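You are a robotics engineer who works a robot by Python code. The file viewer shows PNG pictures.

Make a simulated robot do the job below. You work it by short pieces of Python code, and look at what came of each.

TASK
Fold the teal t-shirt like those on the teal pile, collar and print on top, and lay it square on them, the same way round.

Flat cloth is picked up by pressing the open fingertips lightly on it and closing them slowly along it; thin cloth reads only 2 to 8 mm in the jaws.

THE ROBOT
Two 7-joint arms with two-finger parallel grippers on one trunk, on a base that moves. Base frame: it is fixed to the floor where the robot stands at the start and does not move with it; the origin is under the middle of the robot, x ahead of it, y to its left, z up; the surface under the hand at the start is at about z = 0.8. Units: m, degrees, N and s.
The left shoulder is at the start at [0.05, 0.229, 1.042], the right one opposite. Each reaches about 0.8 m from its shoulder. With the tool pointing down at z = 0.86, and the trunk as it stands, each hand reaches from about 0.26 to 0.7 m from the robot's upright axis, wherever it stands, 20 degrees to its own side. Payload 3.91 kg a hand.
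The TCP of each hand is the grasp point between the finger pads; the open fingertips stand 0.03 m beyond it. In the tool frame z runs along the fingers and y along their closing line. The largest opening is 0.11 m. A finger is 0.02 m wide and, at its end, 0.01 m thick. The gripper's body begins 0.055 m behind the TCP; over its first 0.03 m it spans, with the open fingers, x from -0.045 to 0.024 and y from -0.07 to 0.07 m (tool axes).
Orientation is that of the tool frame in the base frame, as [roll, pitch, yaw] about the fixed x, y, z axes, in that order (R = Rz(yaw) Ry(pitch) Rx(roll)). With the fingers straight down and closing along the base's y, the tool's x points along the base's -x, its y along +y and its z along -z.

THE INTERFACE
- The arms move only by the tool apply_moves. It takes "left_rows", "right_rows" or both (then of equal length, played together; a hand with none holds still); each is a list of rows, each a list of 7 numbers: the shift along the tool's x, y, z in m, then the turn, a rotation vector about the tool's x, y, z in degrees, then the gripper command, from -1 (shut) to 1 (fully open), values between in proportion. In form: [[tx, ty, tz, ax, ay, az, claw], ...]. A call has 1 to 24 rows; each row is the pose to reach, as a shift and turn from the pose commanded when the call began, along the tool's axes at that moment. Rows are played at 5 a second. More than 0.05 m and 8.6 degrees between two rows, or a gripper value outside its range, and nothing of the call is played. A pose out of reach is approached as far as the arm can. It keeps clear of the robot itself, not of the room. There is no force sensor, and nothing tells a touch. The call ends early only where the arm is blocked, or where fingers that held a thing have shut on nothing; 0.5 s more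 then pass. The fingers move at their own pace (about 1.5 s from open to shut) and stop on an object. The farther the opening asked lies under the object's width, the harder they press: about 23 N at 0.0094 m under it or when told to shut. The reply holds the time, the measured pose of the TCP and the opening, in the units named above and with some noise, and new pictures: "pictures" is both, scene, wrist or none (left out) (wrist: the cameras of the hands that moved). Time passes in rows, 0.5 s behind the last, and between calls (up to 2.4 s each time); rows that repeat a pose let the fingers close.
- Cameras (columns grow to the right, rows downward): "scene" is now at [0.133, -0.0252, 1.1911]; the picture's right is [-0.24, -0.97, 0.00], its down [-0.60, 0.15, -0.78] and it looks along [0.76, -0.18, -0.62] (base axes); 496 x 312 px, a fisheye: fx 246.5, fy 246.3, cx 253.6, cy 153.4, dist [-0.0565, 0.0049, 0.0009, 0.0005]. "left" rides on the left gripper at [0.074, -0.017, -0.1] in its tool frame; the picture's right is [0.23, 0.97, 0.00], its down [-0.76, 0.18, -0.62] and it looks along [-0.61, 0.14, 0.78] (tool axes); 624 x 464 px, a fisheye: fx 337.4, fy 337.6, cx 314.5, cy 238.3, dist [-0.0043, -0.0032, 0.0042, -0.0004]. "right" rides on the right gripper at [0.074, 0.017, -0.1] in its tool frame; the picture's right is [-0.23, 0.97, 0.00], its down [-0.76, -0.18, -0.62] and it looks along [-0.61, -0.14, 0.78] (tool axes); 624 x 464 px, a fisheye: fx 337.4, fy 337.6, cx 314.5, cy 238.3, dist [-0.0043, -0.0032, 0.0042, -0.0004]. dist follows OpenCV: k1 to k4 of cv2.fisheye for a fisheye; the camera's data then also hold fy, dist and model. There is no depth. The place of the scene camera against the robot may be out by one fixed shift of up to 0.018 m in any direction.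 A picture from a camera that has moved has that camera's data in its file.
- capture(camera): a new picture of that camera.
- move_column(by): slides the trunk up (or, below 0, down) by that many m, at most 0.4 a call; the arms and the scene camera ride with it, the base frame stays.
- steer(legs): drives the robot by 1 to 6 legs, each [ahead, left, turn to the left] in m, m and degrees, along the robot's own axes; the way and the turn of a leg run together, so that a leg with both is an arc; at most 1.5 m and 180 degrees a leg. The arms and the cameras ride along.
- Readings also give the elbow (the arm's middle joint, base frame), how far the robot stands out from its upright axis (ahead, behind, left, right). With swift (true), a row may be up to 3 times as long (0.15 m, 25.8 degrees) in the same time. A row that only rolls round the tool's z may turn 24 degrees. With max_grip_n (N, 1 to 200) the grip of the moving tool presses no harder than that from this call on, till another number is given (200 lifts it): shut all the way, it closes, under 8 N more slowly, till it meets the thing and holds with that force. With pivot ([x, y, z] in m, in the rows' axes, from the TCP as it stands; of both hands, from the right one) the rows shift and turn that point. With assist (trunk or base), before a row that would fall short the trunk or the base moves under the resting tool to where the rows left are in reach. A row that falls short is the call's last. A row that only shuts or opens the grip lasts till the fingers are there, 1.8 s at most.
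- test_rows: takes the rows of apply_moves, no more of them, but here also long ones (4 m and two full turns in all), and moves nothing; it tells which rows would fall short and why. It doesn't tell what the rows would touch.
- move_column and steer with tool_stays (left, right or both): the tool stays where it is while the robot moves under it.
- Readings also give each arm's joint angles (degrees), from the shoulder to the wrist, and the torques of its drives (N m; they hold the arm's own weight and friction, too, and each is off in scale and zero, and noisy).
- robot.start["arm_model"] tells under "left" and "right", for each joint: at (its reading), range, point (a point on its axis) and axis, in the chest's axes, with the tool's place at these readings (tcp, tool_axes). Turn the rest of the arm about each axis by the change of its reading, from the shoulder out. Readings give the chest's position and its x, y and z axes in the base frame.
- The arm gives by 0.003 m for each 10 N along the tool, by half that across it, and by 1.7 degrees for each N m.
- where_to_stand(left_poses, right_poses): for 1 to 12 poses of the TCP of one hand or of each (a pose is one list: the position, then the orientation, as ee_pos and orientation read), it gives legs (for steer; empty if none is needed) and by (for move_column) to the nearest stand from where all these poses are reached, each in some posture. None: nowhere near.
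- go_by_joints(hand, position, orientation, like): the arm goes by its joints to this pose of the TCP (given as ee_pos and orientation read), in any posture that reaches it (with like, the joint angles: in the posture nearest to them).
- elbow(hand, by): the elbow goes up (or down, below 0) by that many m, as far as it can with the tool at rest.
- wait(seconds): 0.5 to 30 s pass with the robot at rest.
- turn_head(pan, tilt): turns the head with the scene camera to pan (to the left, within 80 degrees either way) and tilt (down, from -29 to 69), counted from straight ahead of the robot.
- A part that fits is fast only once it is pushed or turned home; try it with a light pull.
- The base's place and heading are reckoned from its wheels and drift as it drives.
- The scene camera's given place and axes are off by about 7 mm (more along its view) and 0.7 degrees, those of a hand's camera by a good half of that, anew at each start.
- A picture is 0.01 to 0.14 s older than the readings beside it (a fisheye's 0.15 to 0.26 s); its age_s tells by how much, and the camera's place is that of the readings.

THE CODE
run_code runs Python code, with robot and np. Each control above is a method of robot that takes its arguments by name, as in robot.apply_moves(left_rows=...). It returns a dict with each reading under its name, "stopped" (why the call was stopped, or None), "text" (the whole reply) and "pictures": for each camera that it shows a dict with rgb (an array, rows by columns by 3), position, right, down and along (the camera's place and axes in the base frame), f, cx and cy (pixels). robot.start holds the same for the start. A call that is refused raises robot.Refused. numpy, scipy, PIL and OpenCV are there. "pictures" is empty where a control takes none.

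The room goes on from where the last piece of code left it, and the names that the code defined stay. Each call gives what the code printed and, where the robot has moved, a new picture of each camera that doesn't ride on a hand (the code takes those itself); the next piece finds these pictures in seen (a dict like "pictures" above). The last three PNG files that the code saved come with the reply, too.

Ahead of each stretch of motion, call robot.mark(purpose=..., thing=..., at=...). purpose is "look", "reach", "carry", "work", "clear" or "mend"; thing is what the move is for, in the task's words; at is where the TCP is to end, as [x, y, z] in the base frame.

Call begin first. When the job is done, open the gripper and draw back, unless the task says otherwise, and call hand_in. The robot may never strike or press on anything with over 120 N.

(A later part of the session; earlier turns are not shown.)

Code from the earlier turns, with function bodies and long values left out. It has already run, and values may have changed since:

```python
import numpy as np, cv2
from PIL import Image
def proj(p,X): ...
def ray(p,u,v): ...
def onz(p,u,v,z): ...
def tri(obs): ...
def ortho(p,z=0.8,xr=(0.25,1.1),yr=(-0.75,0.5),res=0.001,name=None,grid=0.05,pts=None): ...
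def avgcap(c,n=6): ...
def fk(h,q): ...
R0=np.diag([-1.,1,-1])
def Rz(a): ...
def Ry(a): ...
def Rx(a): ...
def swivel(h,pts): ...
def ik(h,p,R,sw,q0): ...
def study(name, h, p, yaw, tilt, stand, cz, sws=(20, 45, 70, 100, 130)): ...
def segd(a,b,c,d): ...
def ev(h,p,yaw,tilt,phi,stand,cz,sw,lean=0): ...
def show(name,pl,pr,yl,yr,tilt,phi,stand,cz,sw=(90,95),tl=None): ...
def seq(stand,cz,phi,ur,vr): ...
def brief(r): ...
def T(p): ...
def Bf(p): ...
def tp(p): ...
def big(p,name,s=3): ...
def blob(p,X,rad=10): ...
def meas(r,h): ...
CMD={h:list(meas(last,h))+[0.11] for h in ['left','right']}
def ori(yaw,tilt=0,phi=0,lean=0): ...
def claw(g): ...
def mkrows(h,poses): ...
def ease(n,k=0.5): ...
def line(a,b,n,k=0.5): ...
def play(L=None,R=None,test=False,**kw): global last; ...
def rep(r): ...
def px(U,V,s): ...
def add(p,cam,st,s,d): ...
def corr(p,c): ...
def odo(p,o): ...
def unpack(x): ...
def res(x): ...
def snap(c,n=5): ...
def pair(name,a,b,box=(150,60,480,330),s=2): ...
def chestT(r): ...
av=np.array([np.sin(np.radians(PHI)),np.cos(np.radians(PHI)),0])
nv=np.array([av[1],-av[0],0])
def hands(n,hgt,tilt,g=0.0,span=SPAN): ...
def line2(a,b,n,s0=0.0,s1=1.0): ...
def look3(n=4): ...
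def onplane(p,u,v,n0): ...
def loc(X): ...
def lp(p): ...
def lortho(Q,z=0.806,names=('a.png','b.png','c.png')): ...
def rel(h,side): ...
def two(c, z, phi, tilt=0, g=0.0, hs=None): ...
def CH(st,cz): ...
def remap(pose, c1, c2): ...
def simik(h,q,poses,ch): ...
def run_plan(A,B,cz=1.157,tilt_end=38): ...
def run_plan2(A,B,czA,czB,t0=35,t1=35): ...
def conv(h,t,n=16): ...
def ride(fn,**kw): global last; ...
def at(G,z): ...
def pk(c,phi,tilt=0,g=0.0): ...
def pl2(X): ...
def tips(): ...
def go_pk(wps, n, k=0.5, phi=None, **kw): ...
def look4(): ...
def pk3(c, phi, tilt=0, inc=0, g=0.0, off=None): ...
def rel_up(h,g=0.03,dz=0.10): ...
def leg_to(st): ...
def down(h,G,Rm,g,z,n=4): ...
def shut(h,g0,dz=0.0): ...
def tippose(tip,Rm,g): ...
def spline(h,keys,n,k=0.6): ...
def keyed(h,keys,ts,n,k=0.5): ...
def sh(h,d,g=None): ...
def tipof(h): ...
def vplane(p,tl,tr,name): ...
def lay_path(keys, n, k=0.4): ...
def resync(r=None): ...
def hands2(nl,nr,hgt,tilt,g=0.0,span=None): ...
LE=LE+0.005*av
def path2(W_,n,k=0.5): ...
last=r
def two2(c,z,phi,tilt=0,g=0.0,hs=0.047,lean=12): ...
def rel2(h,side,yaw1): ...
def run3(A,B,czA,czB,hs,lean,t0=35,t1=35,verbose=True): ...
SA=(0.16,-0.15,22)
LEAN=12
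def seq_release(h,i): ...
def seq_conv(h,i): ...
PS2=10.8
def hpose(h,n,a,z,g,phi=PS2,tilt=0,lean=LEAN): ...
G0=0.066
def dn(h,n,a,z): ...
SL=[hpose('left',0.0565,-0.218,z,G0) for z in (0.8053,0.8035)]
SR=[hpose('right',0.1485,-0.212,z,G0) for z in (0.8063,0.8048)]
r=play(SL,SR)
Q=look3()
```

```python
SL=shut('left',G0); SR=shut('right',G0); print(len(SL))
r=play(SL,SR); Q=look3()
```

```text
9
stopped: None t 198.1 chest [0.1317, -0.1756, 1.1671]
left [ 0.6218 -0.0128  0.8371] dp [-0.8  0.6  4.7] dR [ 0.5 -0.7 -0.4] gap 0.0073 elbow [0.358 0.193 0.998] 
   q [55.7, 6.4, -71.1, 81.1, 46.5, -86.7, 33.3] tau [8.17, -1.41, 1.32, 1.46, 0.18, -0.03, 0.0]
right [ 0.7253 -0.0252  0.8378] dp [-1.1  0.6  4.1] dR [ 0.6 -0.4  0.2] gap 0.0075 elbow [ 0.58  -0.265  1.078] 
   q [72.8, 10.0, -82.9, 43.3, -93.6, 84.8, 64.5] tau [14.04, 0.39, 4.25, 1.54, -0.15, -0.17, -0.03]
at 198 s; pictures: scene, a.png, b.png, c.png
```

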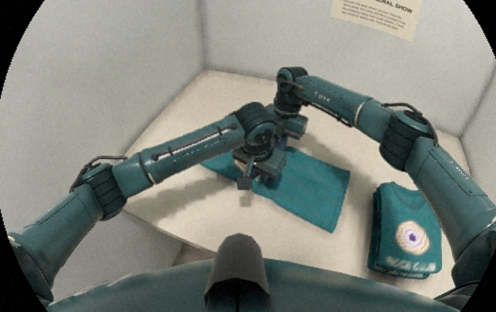

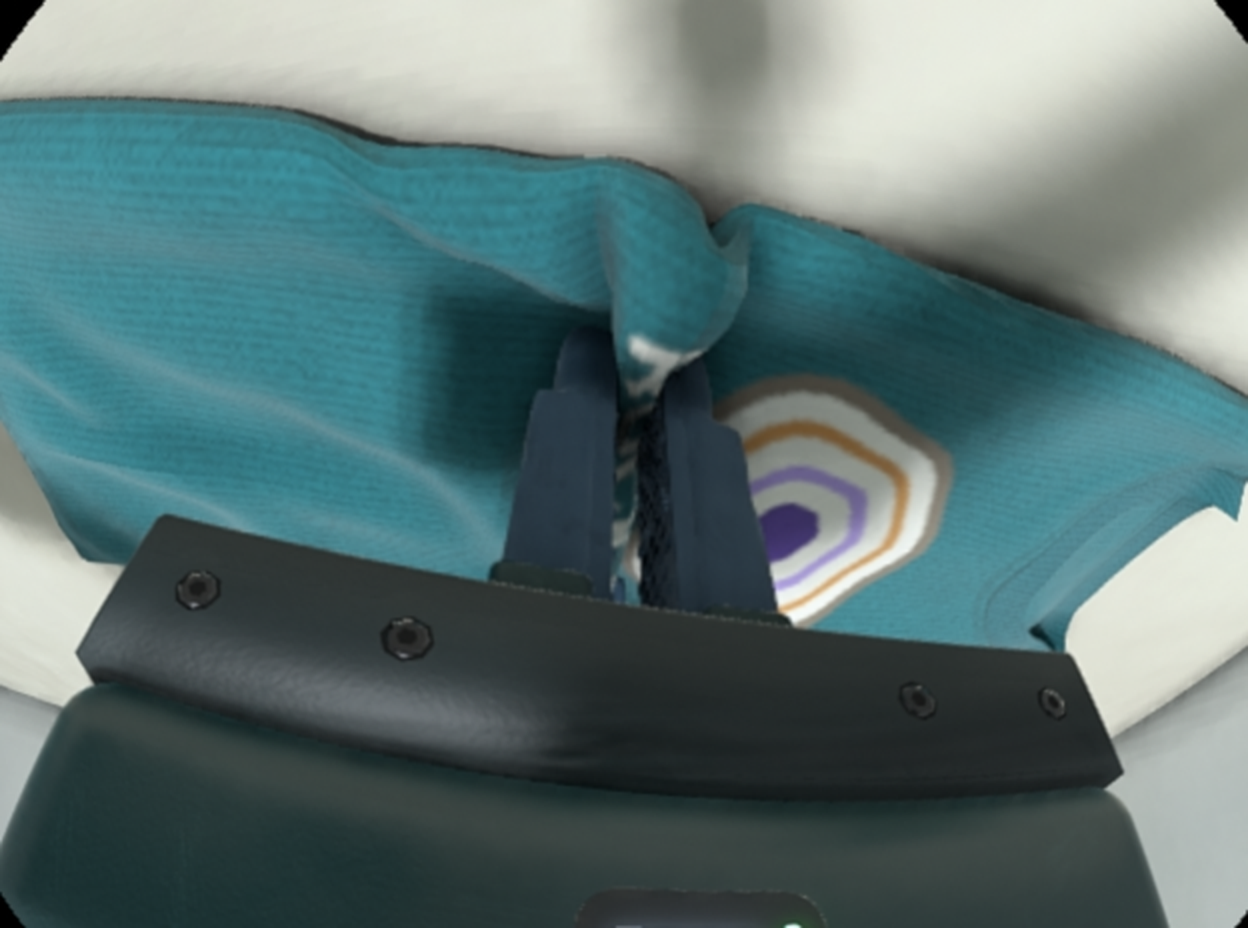

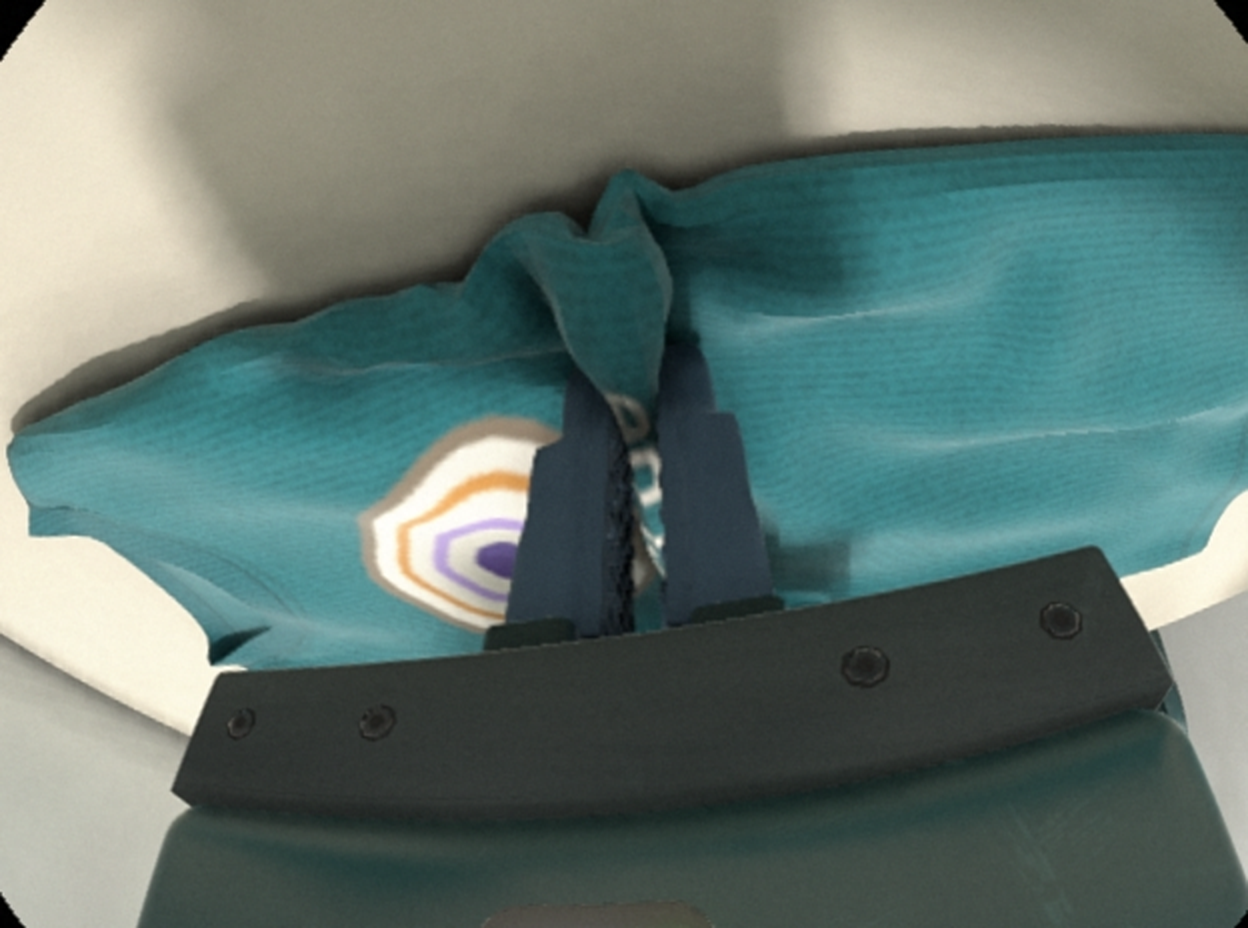

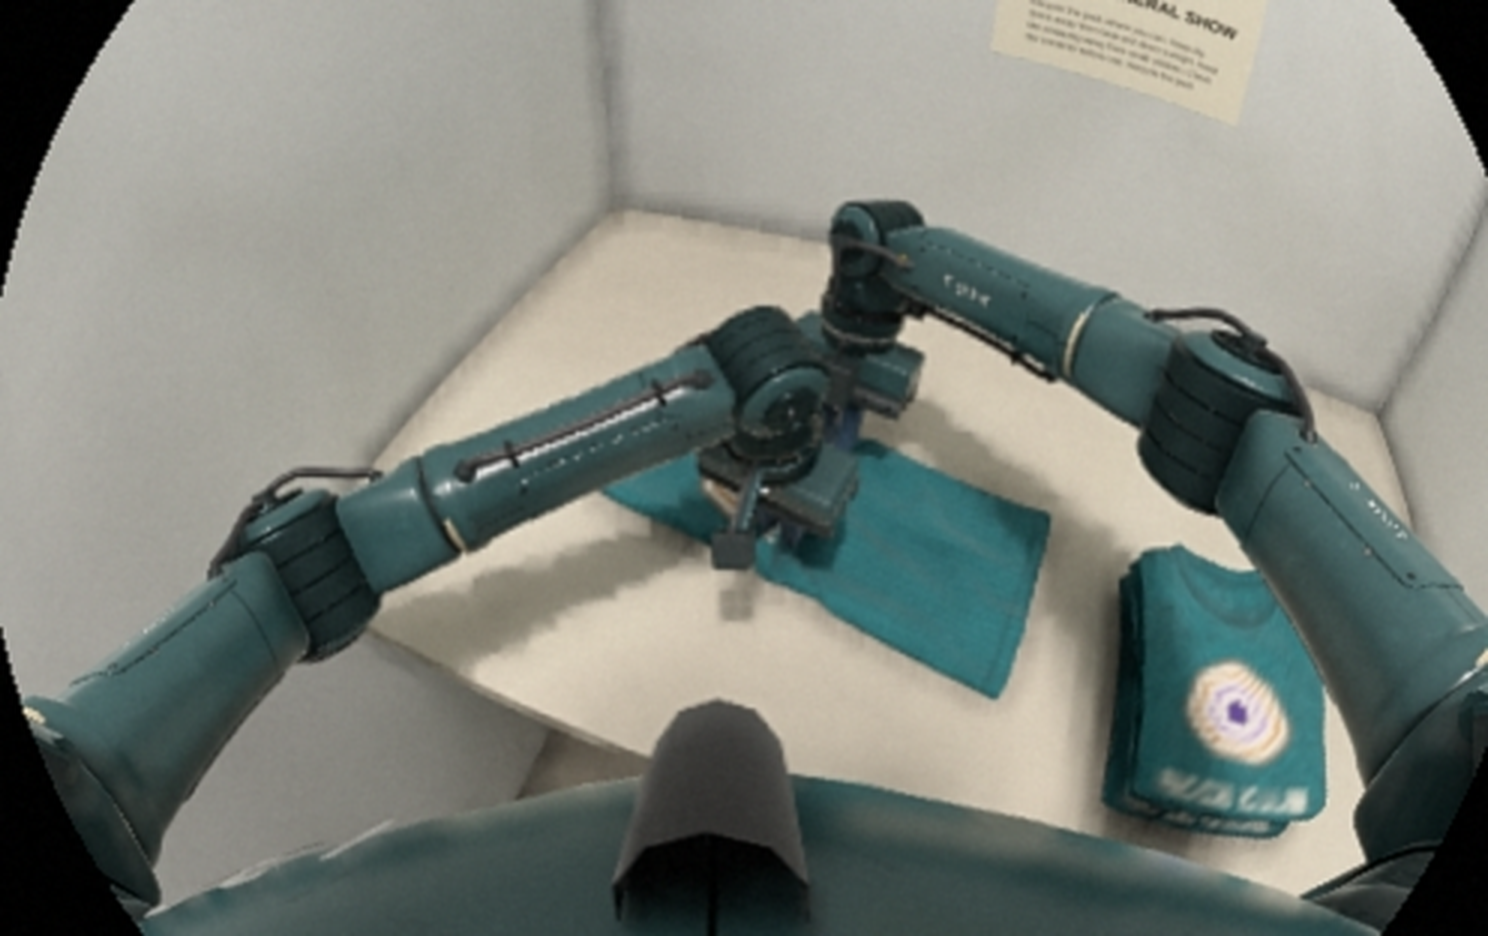

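```python
robot.mark(purpose='work',thing='teal t-shirt, half fold',at=list(map(float,Bf(CMD['left'][0]+[0,0,0.31]))))
def shiftp(h,d): return (CMD[h][0]+np.array(d),CMD[h][1],0.0)
SL=line(CMD['left'],shiftp('left',[0,0,0.125]),10); SR=line(CMD['right'],shiftp('right',[0,0,0.125]),10)
r=play(SL,SR); Q=look3()
```

```text
stopped: None t 200.5 chest [0.1328, -0.1755, 1.1668]
left [ 0.6206 -0.0129  0.9557] dp [-2.   0.5 -1.7] dR [ 0.7 -0.3 -0.4] gap 0.007 elbow [0.384 0.2   1.048] 
   q [65.8, 5.6, -64.4, 87.7, 55.0, -100.8, 36.5] tau [13.47, -2.2, 4.94, 2.4, -0.07, 0.03, 0.02]
right [ 0.725  -0.0263  0.9591] dp [-1.4 -0.5  0.4] dR [ 0.6 -0.2  0.2] gap 0.0074 elbow [ 0.596 -0.286  1.133] 
   q [83.0, 14.5, -79.5, 53.6, -89.2, 96.2, 71.5] tau [17.73, 0.8, 7.42, 1.47, 0.0, -0.04, -0.06]
at 201 s; pictures: scene, a.png, b.png, c.png
```

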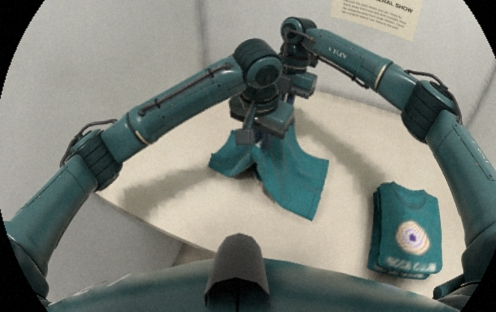

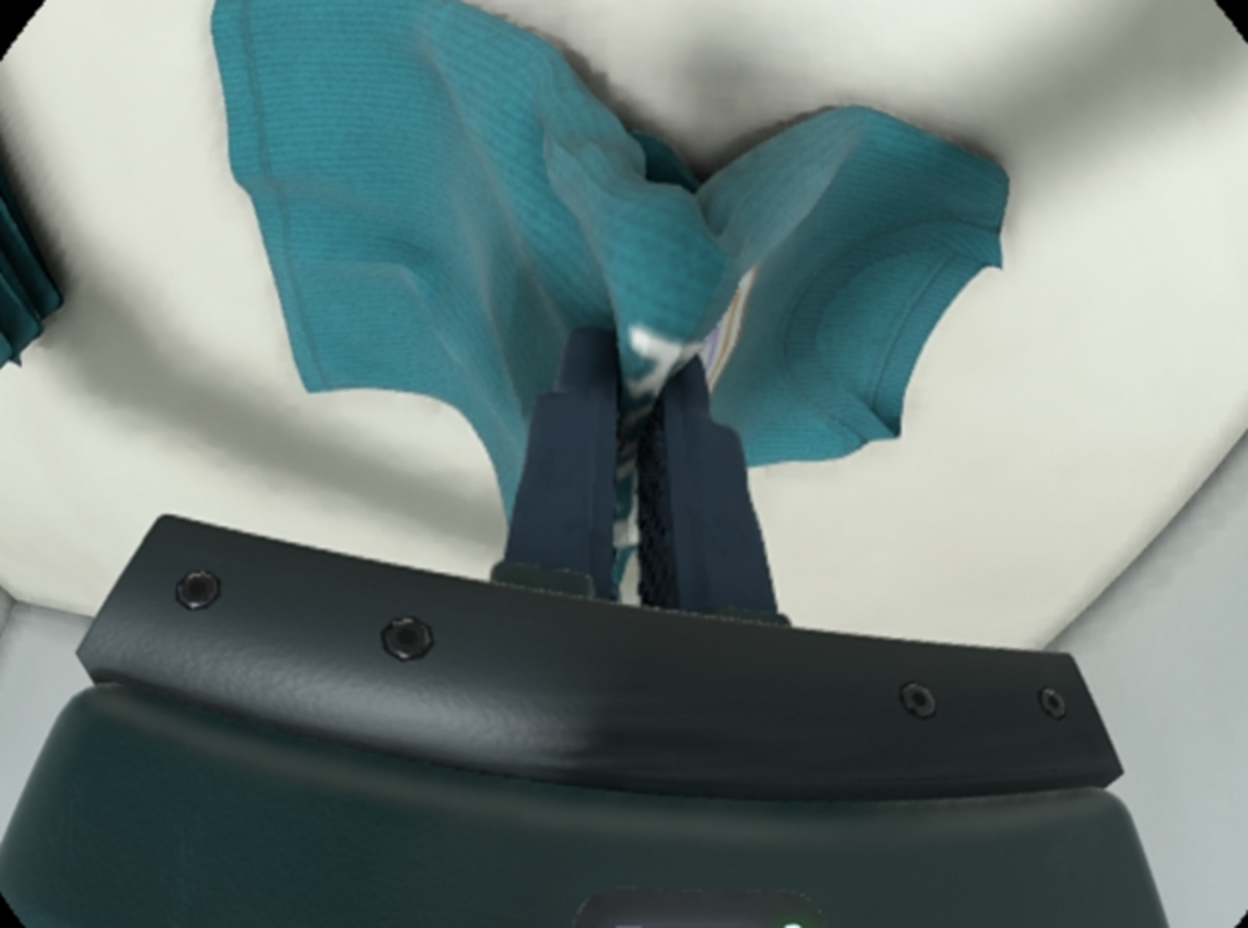

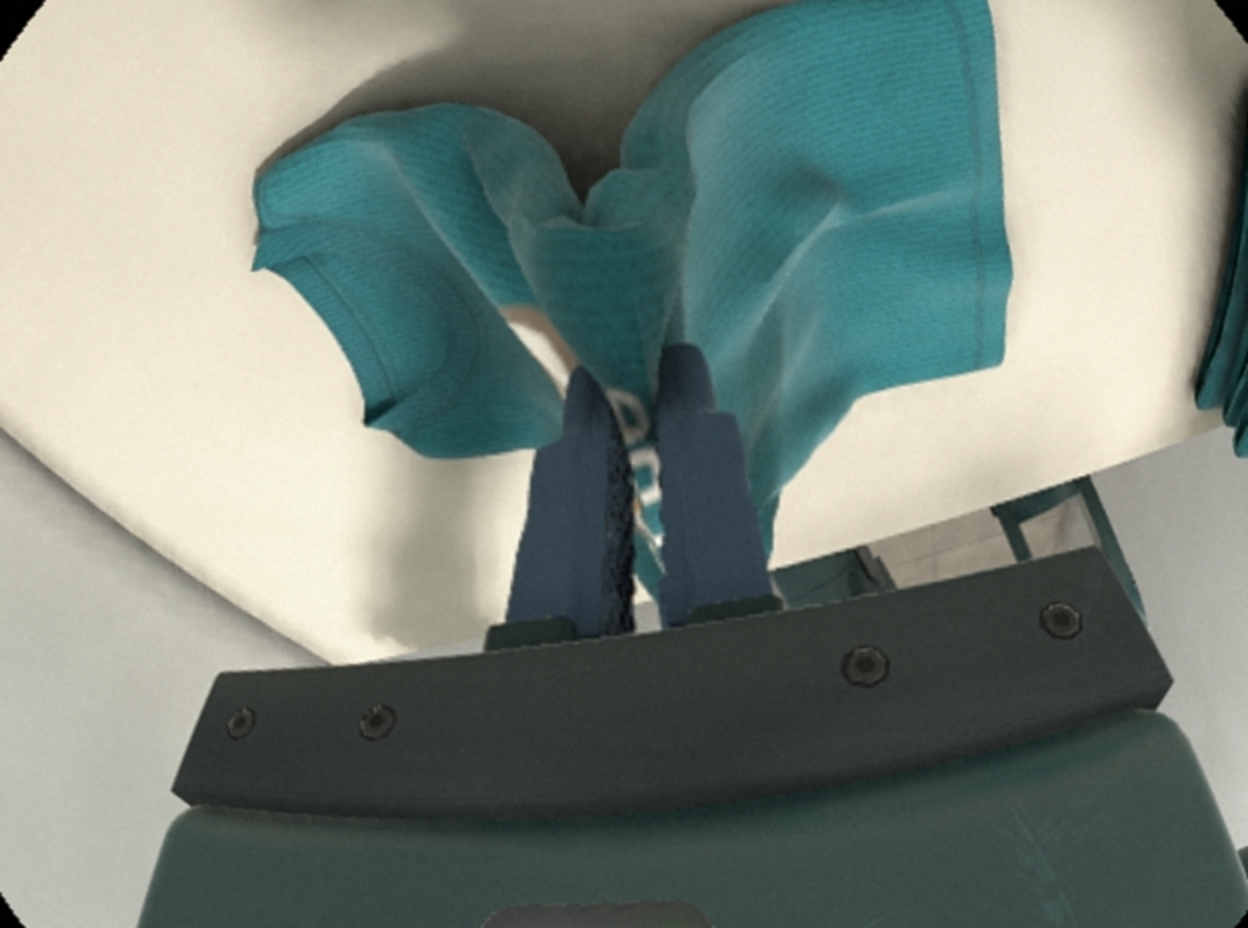

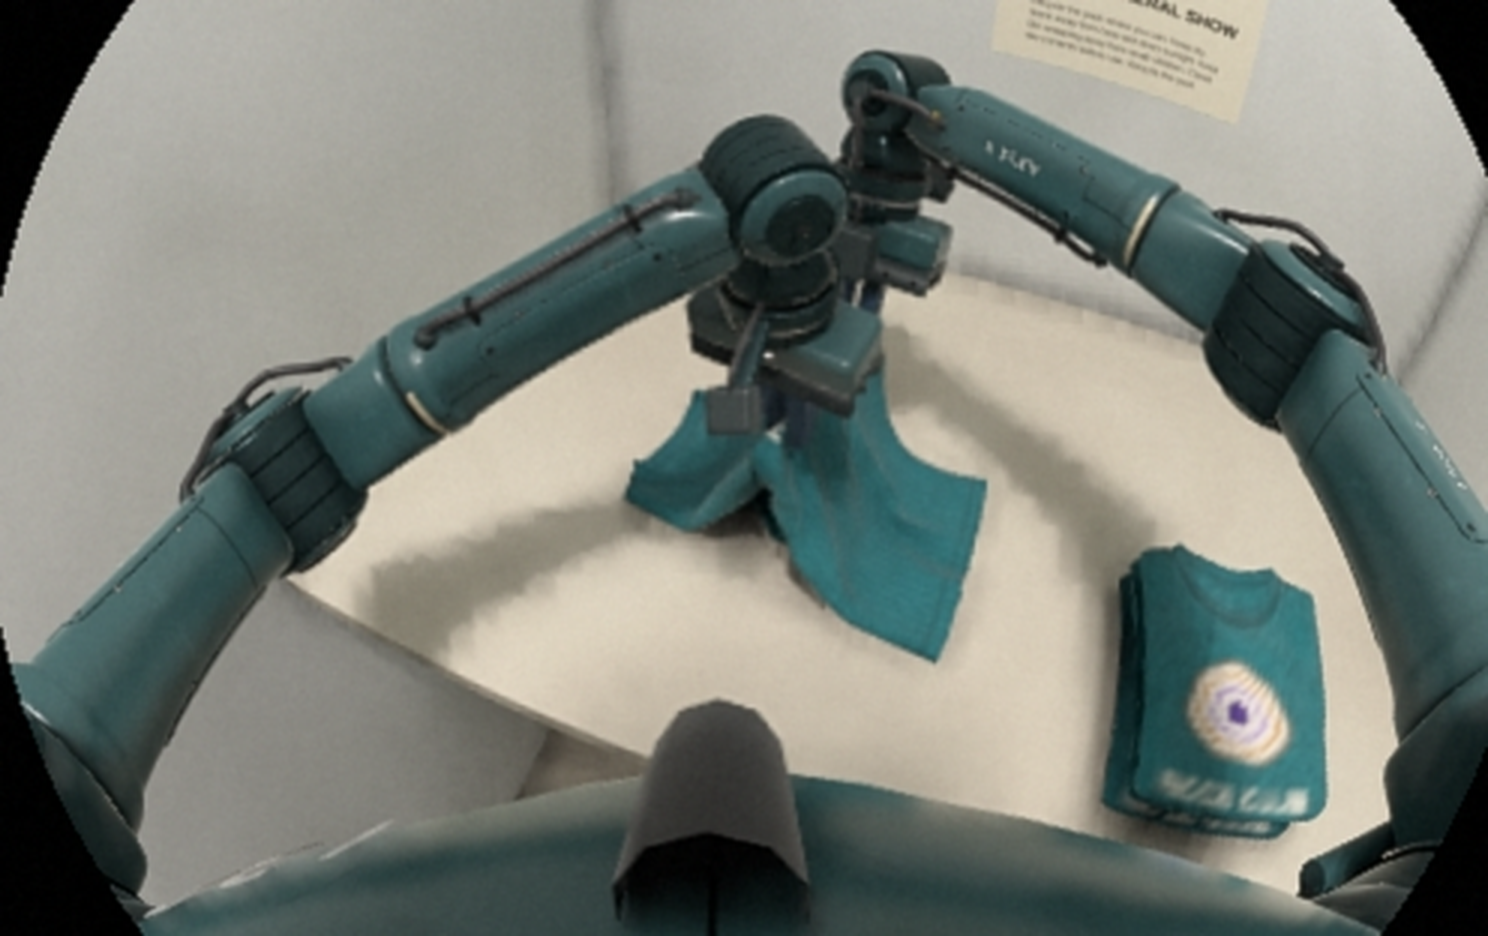

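```python
Qt=Q
def crop(p,x0,y0,x1,y1,s,name,gamma=1.0):
    im=p['rgb'][y0:y1,x0:x1].astype(np.float32)/255
    im=cv2.resize(im,None,fx=s,fy=s,interpolation=cv2.INTER_CUBIC)
    Image.fromarray((np.clip(im,0,1)**gamma*255).astype(np.uint8)).save(name)
S8=snap('scene',12)
crop(S8,195,110,345,230,8,'c.png',0.6)
crop(Q['left'],230,0,430,160,6,'a.png',0.6)
crop(Q['right'],200,0,400,160,6,'b.png',0.6)
```

```text
at 201 s; pictures: c.png, a.png, b.png
```

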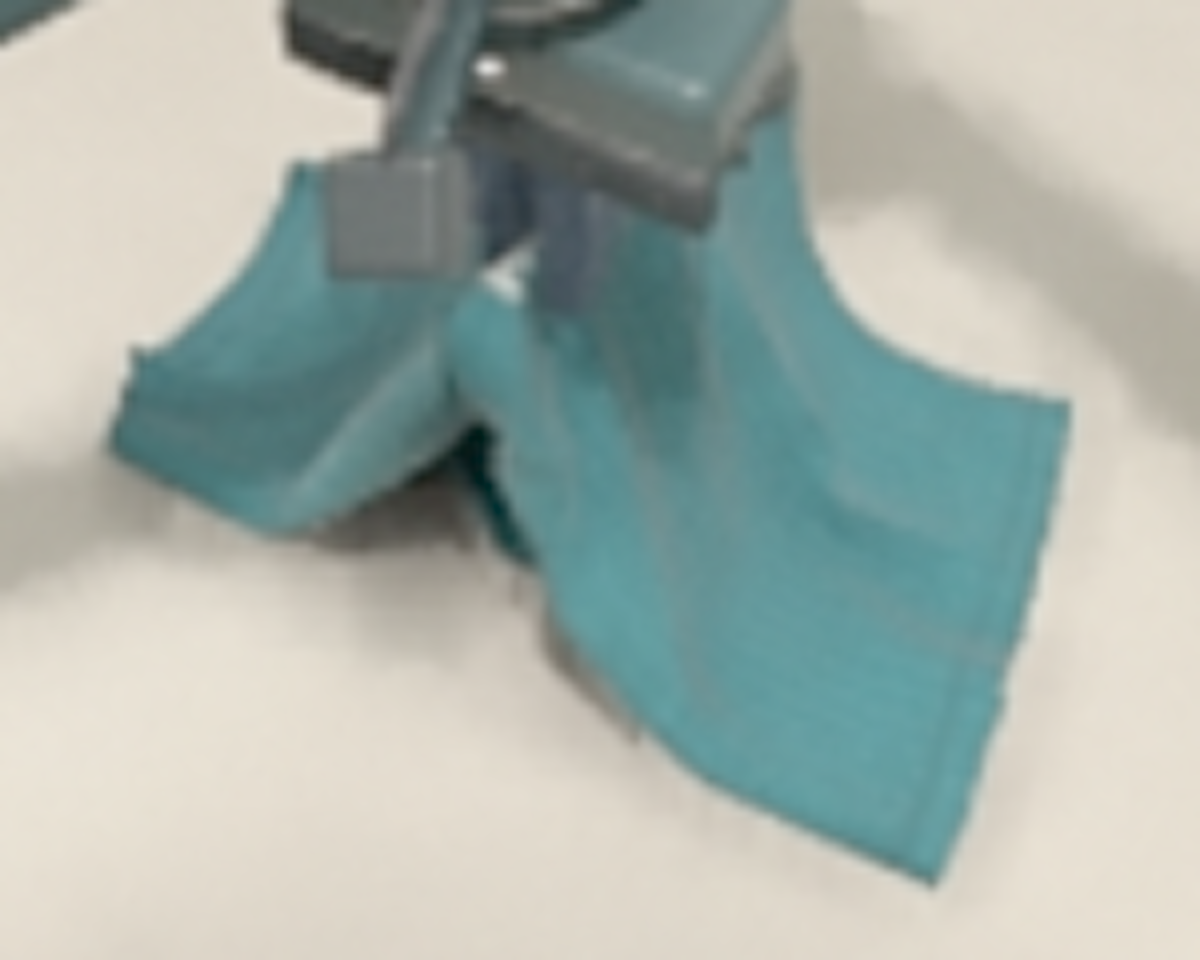

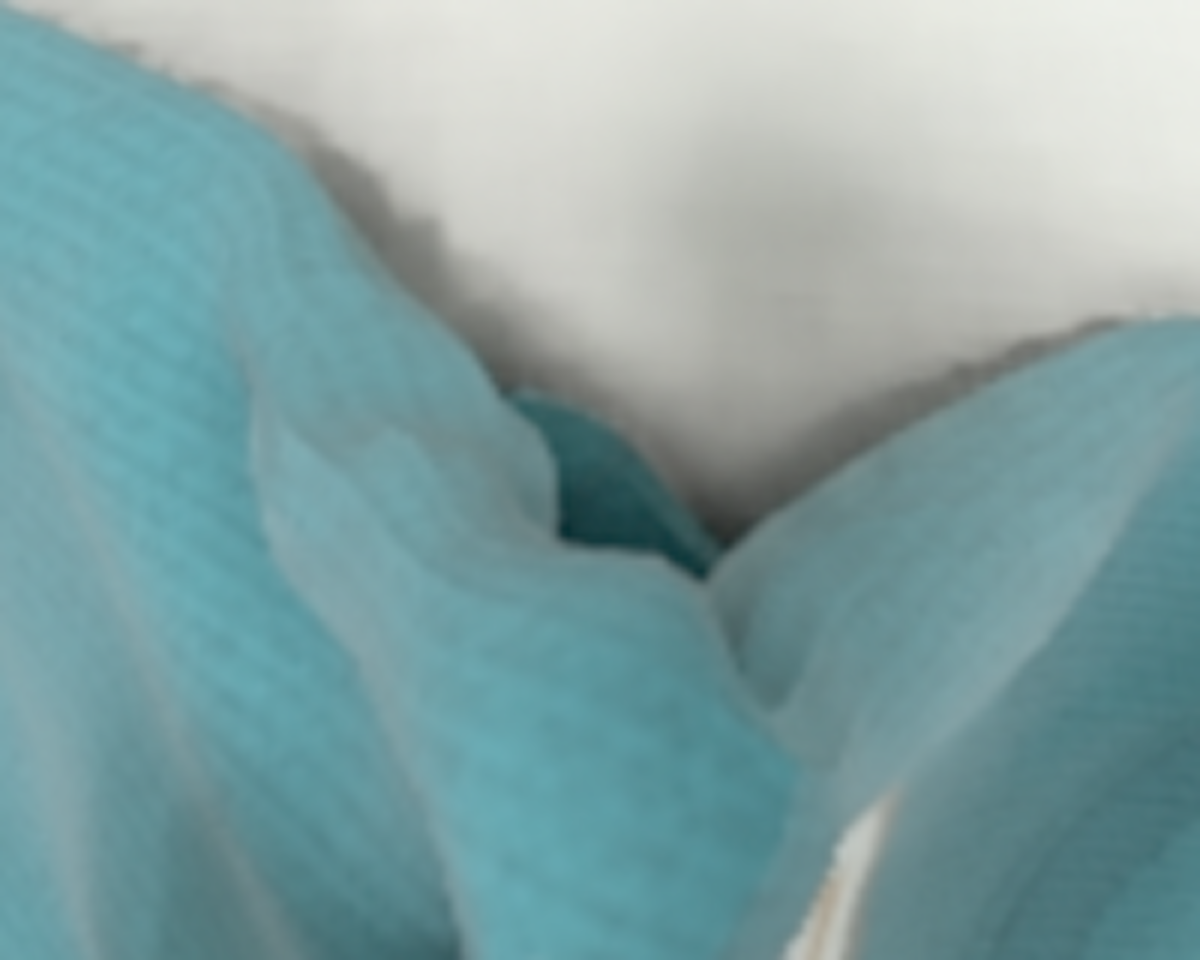

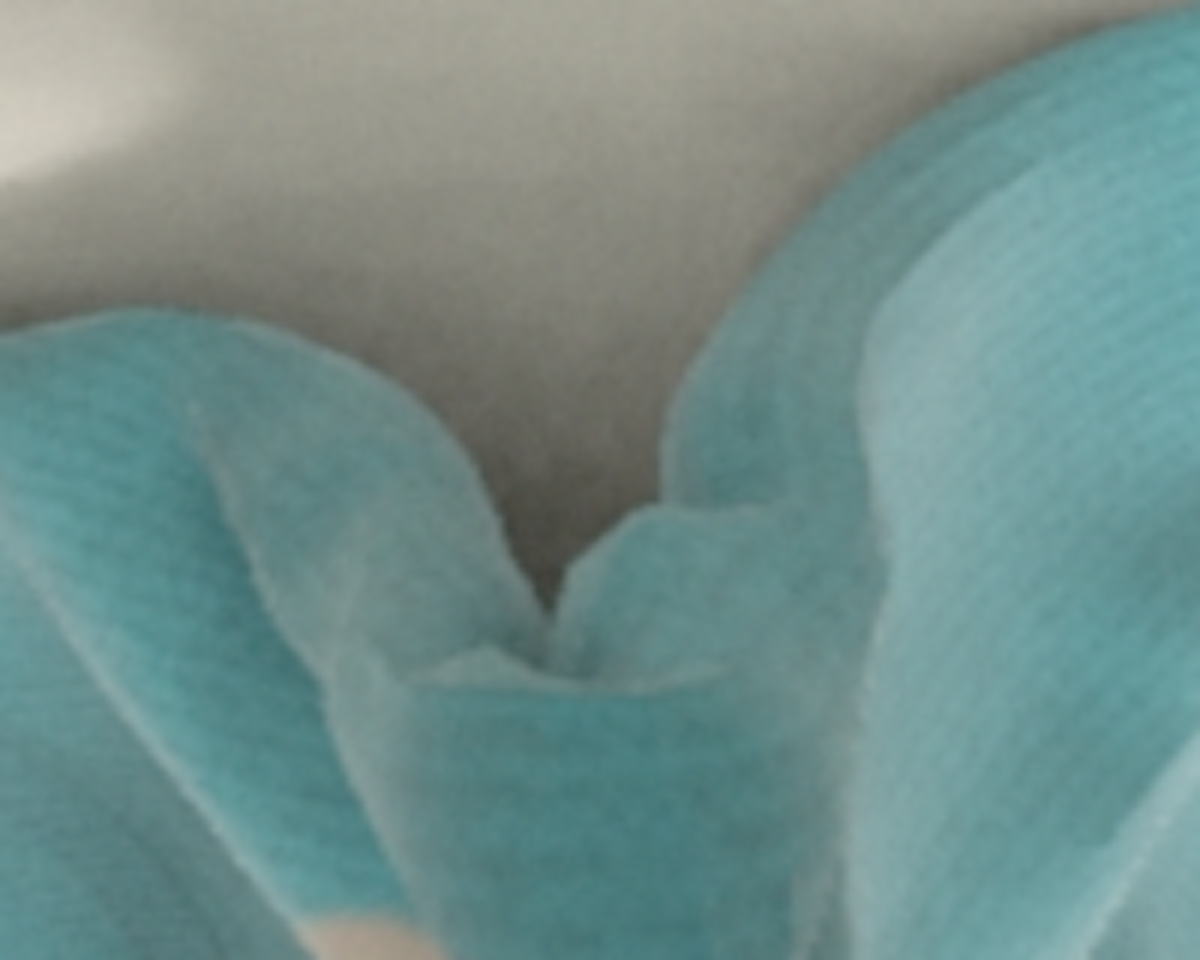

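```python
r=ride(robot.move_column,by=0.108); Q=look3()
```

```text
stopped: None t 202.6 chest [0.1332, -0.1754, 1.2755]
left [ 0.6211 -0.013   1.0635] dp [-1.7  0.2 -2.5] dR [ 0.7 -0.4 -0.4] gap 0.007 elbow [0.384 0.2   1.157] 
   q [66.0, 5.7, -64.8, 87.7, 55.2, -100.4, 36.6] tau [13.29, -2.23, 5.61, 2.73, -0.03, 0.0, 0.01]
right [ 0.725  -0.0262  1.0662] dp [-1.7 -0.5 -1.1] dR [ 0.5 -0.2  0.2] gap 0.0074 elbow [ 0.596 -0.285  1.241] 
   q [82.7, 14.3, -79.1, 53.4, -89.6, 96.4, 71.4] tau [18.3, 0.34, 7.85, 1.71, 0.09, 0.1, -0.01]
stand [ 0.162 -0.15   1.276] 21.8
at 205 s; pictures: scene, a.png, b.png, c.png
```

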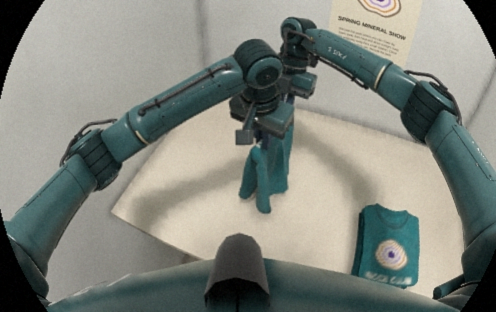

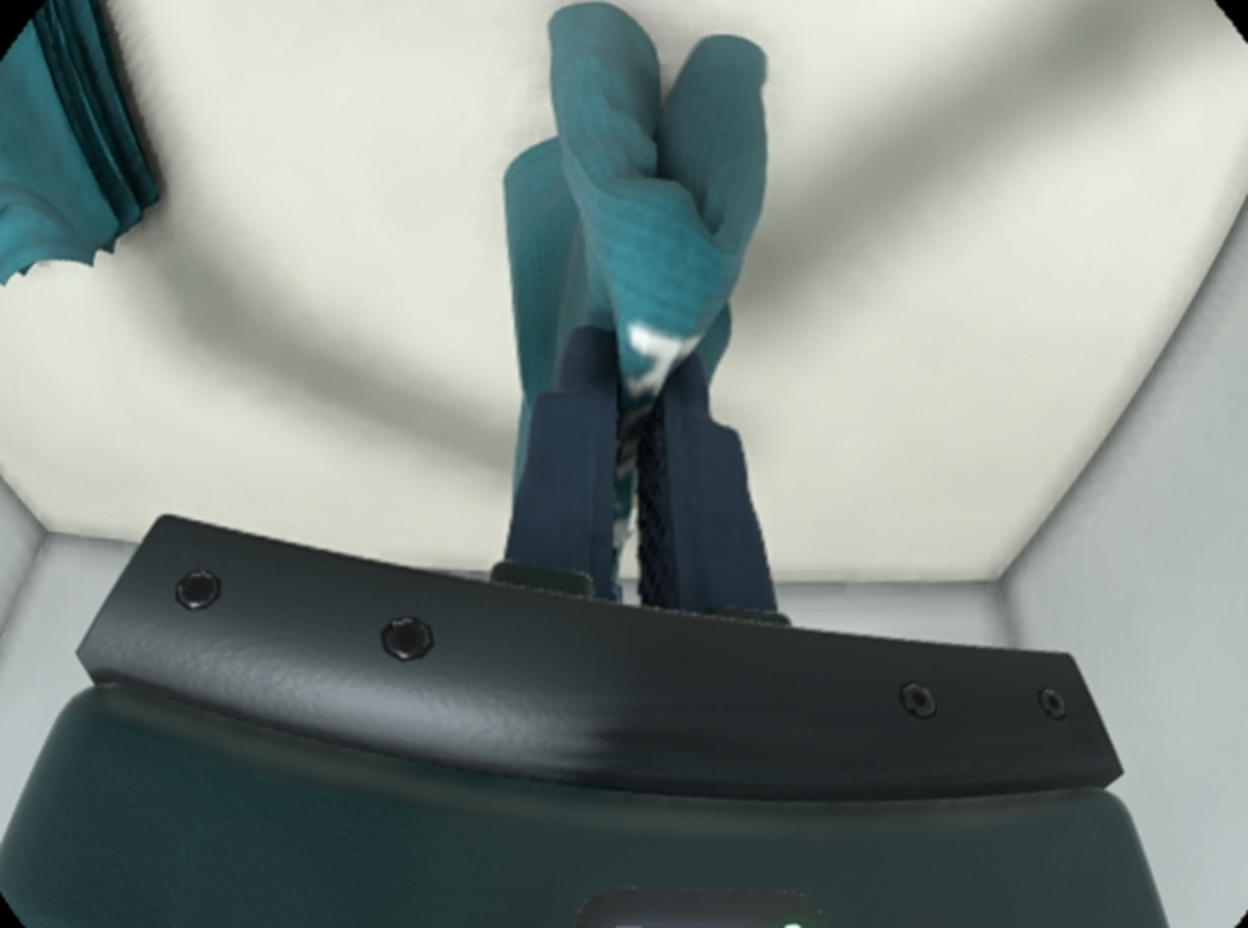

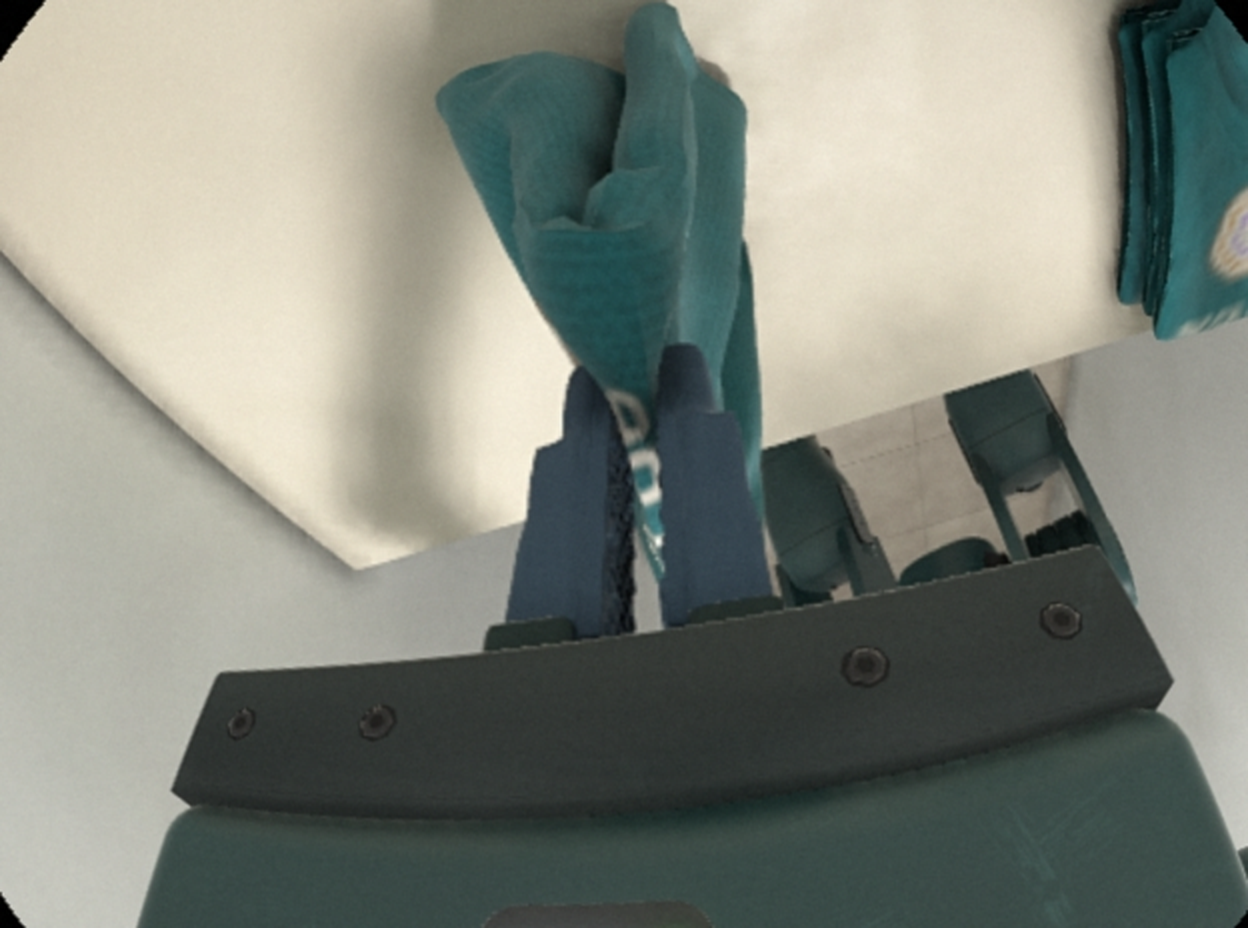

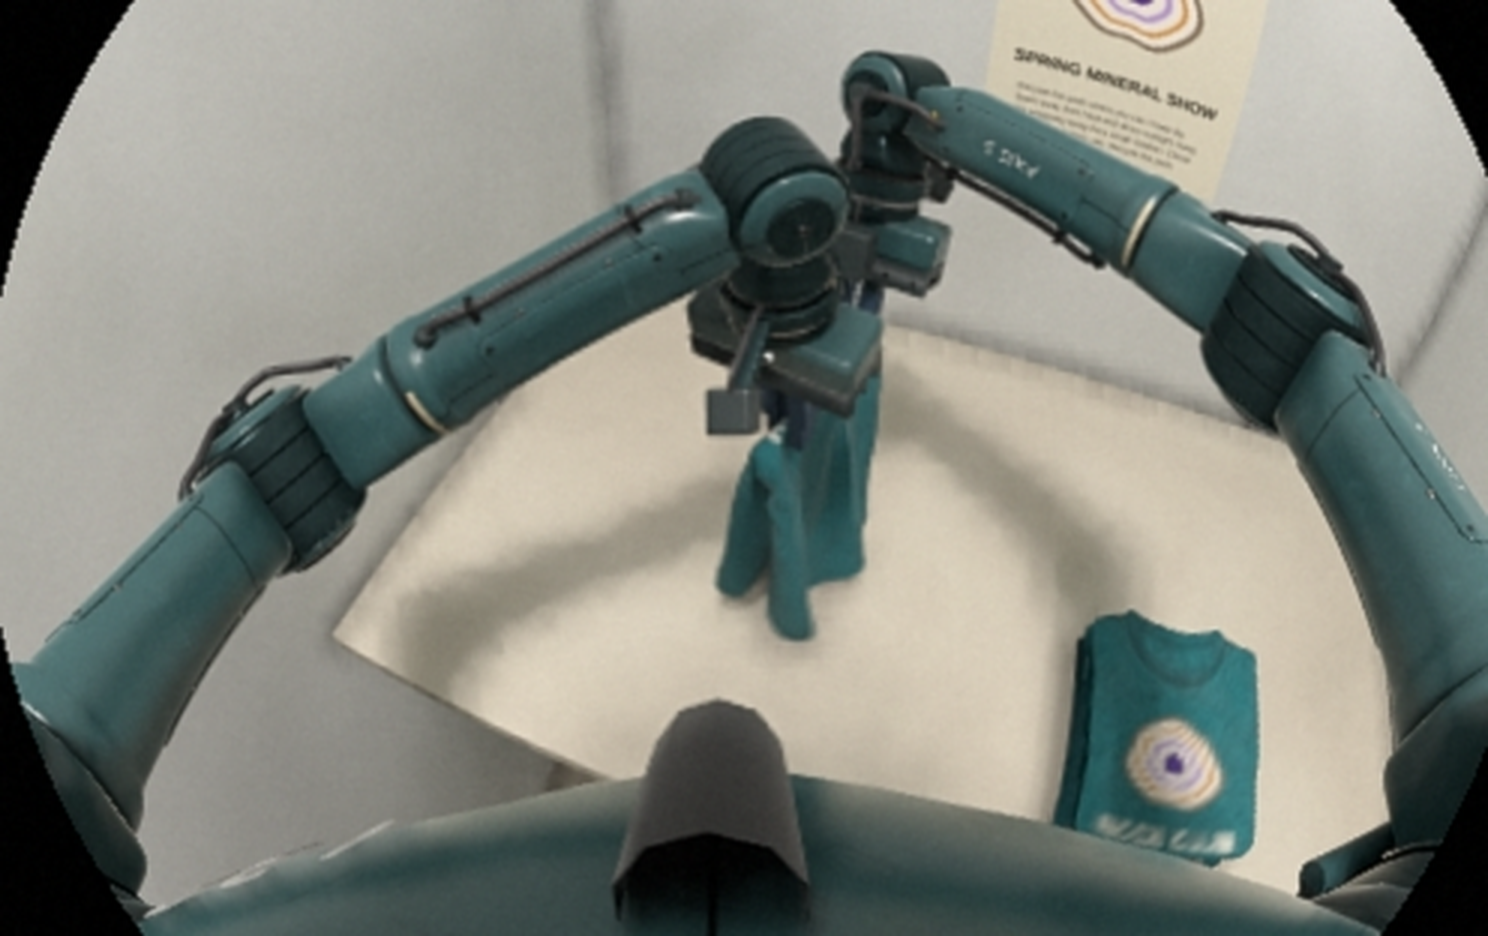

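```python
Qh=Q
for nm,c,U,V,s in [('hem near','left',595,4,2),('col near','left',728,36,2),('hem near','scene',795,638,3),('col near','scene',735,598,3),('hem far','right',650,4,2),('col far','right',540,54,2),('col far out','right',438,98,2),('hem pleat','right',745,105,2),('hem pleat','left',505,175,2),('hem pleat','scene',862,570,3)]:
    print(nm,c,loc(onz(Q[c],*px(U,V,s),0.828)).round(3))
print([loc(tipof(h)).round(3) for h in CMD])
S8=snap('scene',12)
crop(S8,215,110,325,230,8,'c.png',0.7)
```

```text
hem near left [ 0.023 -0.246  0.025]
col near left [ 0.025 -0.185  0.025]
hem near scene [ 0.021 -0.252  0.025]
col near scene [ 0.031 -0.184  0.025]
hem far right [ 0.187 -0.232  0.025]
col far right [ 0.176 -0.178  0.025]
col far out right [ 0.17  -0.124  0.025]
hem pleat right [ 0.128 -0.266  0.025]
hem pleat left [ 0.121 -0.275  0.025]
hem pleat scene [ 0.118 -0.273  0.025]
[array([ 0.057, -0.218,  0.234]), array([ 0.149, -0.212,  0.235])]
at 205 s; pictures: c.png
```

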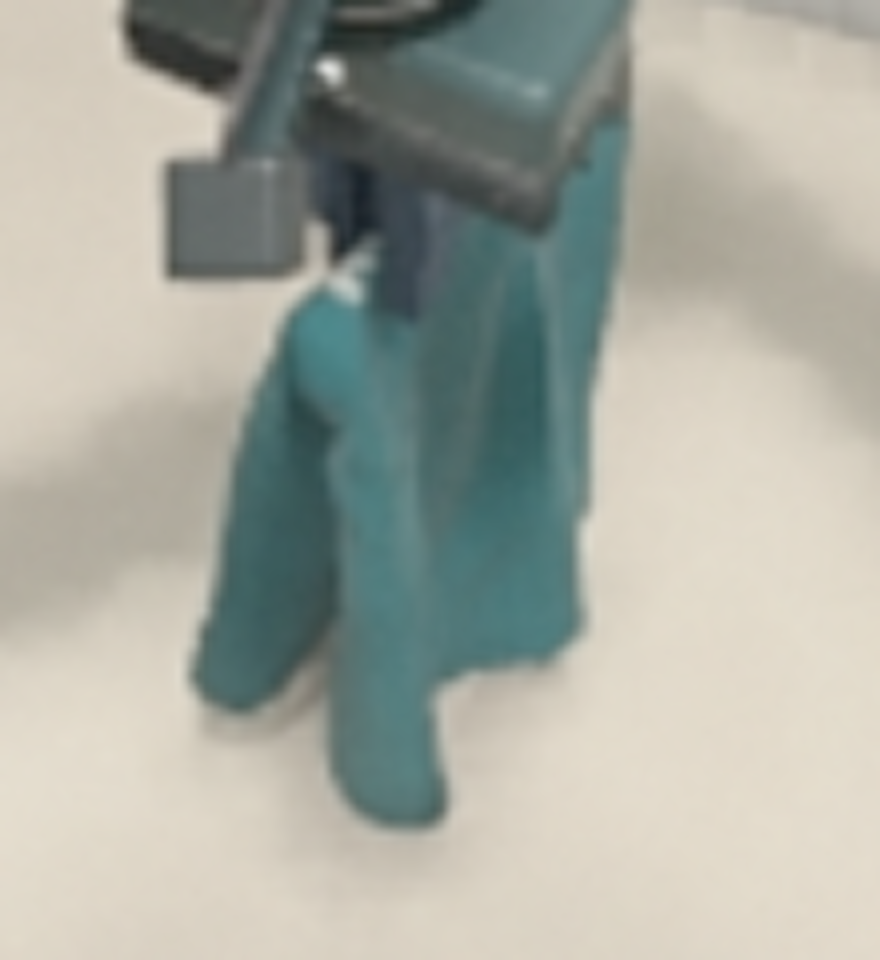

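```python
print([tipof(h) for h in CMD])
# pose pair relative to the present grip: rigid motion of both hands about the middle between the tips
TIP0={h:tipof(h).copy() for h in CMD}; RG0={h:CMD[h][1].copy() for h in CMD}; CM0=(TIP0['left']+TIP0['right'])/2
def pkt(c,phi,tilt=0,g=0.0,spread=0.0):
    M=Rz(-phi)@Rx(tilt)@Rz(PS2); out=[]
    for h in ['left','right']:
        d=TIP0[h]-CM0; d=d*(1+spread/2/np.linalg.norm(d))
        out.append(tippose(np.array(c)+M@d,M@RG0[h],g))
    return out
def trial(B,t0,t1,czB=None,verbose=True):
    c1=chestT(last); cB=CH(B,c1[0][2] if czB is None else czB); res={}
    for i,h in enumerate(['left','right']):
        P=[pkt((0.70,-0.404,1.11),88.5,t0)[i],pkt((0.59,-0.405,0.98),88.5,(t0+t1)/2)[i],pkt((0.483,-0.407,0.878),88.5,t1)[i],pkt((0.44,-0.408,0.90),88.5,t1)[i],pkt((0.42,-0.408,0.98),88.5,t1-10)[i]]
        o=simik(h,last[h+'_joint angles'],line(CMD[h],remap(P[0],cB,c1),10),c1)
        if verbose: print(' ',h,'A    ',o[-1][0].round(0),o[-1][1].round(2),'err %.3f'%o[-1][3],'max elbow v %.3f'%max(x[1][1] for x in o))
        for k in range(len(P)-1):
            o=simik(h,o[-1][0],line(P[k],P[k+1],4),cB)
            if verbose: print(' ',h,k+1,o[-1][0].round(0),o[-1][1].round(2),'err %.3f'%o[-1][3])
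for B in [(0.08,-0.11,-23),(0.06,-0.14,-20),(0.05,-0.18,-15)]:
    print(B); trial(B,10,50)
```

```text
[array([ 0.62893796, -0.01442622,  1.03665475]), array([ 0.7205781 , -0.02449245,  1.03793035])]
(0.08, -0.11, -23)
  left A     [ 86.  -3. -63.  35.  63. -87. -32.] [0.42 0.16 1.27] err 0.000 max elbow v 0.204
  left 1 [ 68.   7. -81.  81.  36. -84.   5.] [ 0.49 -0.02  1.16] err 0.000
  left 2 [  54.   -4. -103.   81.    6.  -91.   28.] [ 0.43 -0.05  1.09] err 0.000
  left 3 [  54.   -7. -103.   87.    6.  -99.   29.] [ 0.42 -0.06  1.09] err 0.000
  left 4 [  58.   -6.  -90.   99.   18. -108.   23.] [ 0.44 -0.07  1.11] err 0.000
  right A     [ 93.  -7. -76.   5. -90.  86.  76.] [ 0.56 -0.18  1.3 ] err 0.037 max elbow v -0.176
  right 1 [ 78.  -0. -73.   5. -82.  68.  58.] [ 0.33 -0.44  1.22] err 0.106
  right 2 [ 52.  12. -55.   5. -49.  55.  -1.] [ 0.25 -0.48  1.09] err 0.177
  right 3 [ 51.  16. -62.   5. -38.  63.  -5.] [ 0.23 -0.5   1.09] err 0.212
  right 4 [ 70.  16. -87.   5. -45.  78.  28.] [ 0.27 -0.51  1.17] err 0.250
(0.06, -0.14, -20)
  left A     [ 88.  -6. -63.  28.  64. -85. -39.] [0.43 0.15 1.27] err 0.000 max elbow v 0.204
  left 1 [ 67.   8. -80.  82.  37. -81.   1.] [ 0.46 -0.02  1.16] err 0.000
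  left 2 [  54.   -0. -101.   85.    4.  -89.   25.] [ 0.41 -0.05  1.09] err 0.000
  left 3 [  53.   -2. -102.   91.    3.  -97.   26.] [ 0.4  -0.06  1.09] err 0.000
  left 4 [  57.   -2.  -89.  103.   17. -106.   20.] [ 0.42 -0.06  1.11] err 0.000
  right A     [ 93.  -6. -76.   6. -90.  85.  79.] [ 0.56 -0.18  1.3 ] err 0.037 max elbow v -0.179
  right 1 [ 78.  -1. -74.   5. -83.  66.  62.] [ 0.32 -0.45  1.22] err 0.108
  right 2 [ 51.  10. -55.   5. -48.  51.  -0.] [ 0.25 -0.49  1.09] err 0.185
  right 3 [ 50.  15. -63.   5. -37.  59.  -4.] [ 0.23 -0.51  1.09] err 0.221
  right 4 [ 71.  14. -90.   5. -45.  75.  33.] [ 0.28 -0.52  1.17] err 0.259
(0.05, -0.18, -15)
  left A     [ 89. -10. -63.  22.  65. -84. -45.] [0.43 0.13 1.28] err 0.000 max elbow v 0.201
  left 1 [ 67.   9. -80.  83.  37. -80.  -3.] [ 0.44 -0.02  1.16] err 0.000
  left 2 [  52.    3. -101.   89.    1.  -87.   21.] [ 0.39 -0.04  1.08] err 0.000
  left 3 [  52.    1. -102.   96.    0.  -95.   22.] [ 0.39 -0.05  1.08] err 0.000
  left 4 [  56.    1.  -89.  108.   15. -105.   16.] [ 0.4  -0.05  1.1 ] err 0.000
  right A     [ 94.  -5. -76.   5. -91.  85.  83.] [ 0.56 -0.19  1.3 ] err 0.022 max elbow v -0.184
  right 1 [ 78.  -1. -76.   5. -83.  66.  67.] [ 0.34 -0.47  1.22] err 0.125
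  right 2 [ 48.  10. -53.   5. -44.  48.  -3.] [ 0.26 -0.51  1.08] err 0.205
  right 3 [ 47.  14. -61.   5. -31.  56.  -8.] [ 0.24 -0.53  1.07] err 0.243
  right 4 [ 70.  13. -93.   5. -43.  73.  38.] [ 0.3  -0.54  1.17] err 0.283
at 205 s; pictures: none, as the robot has not moved
```

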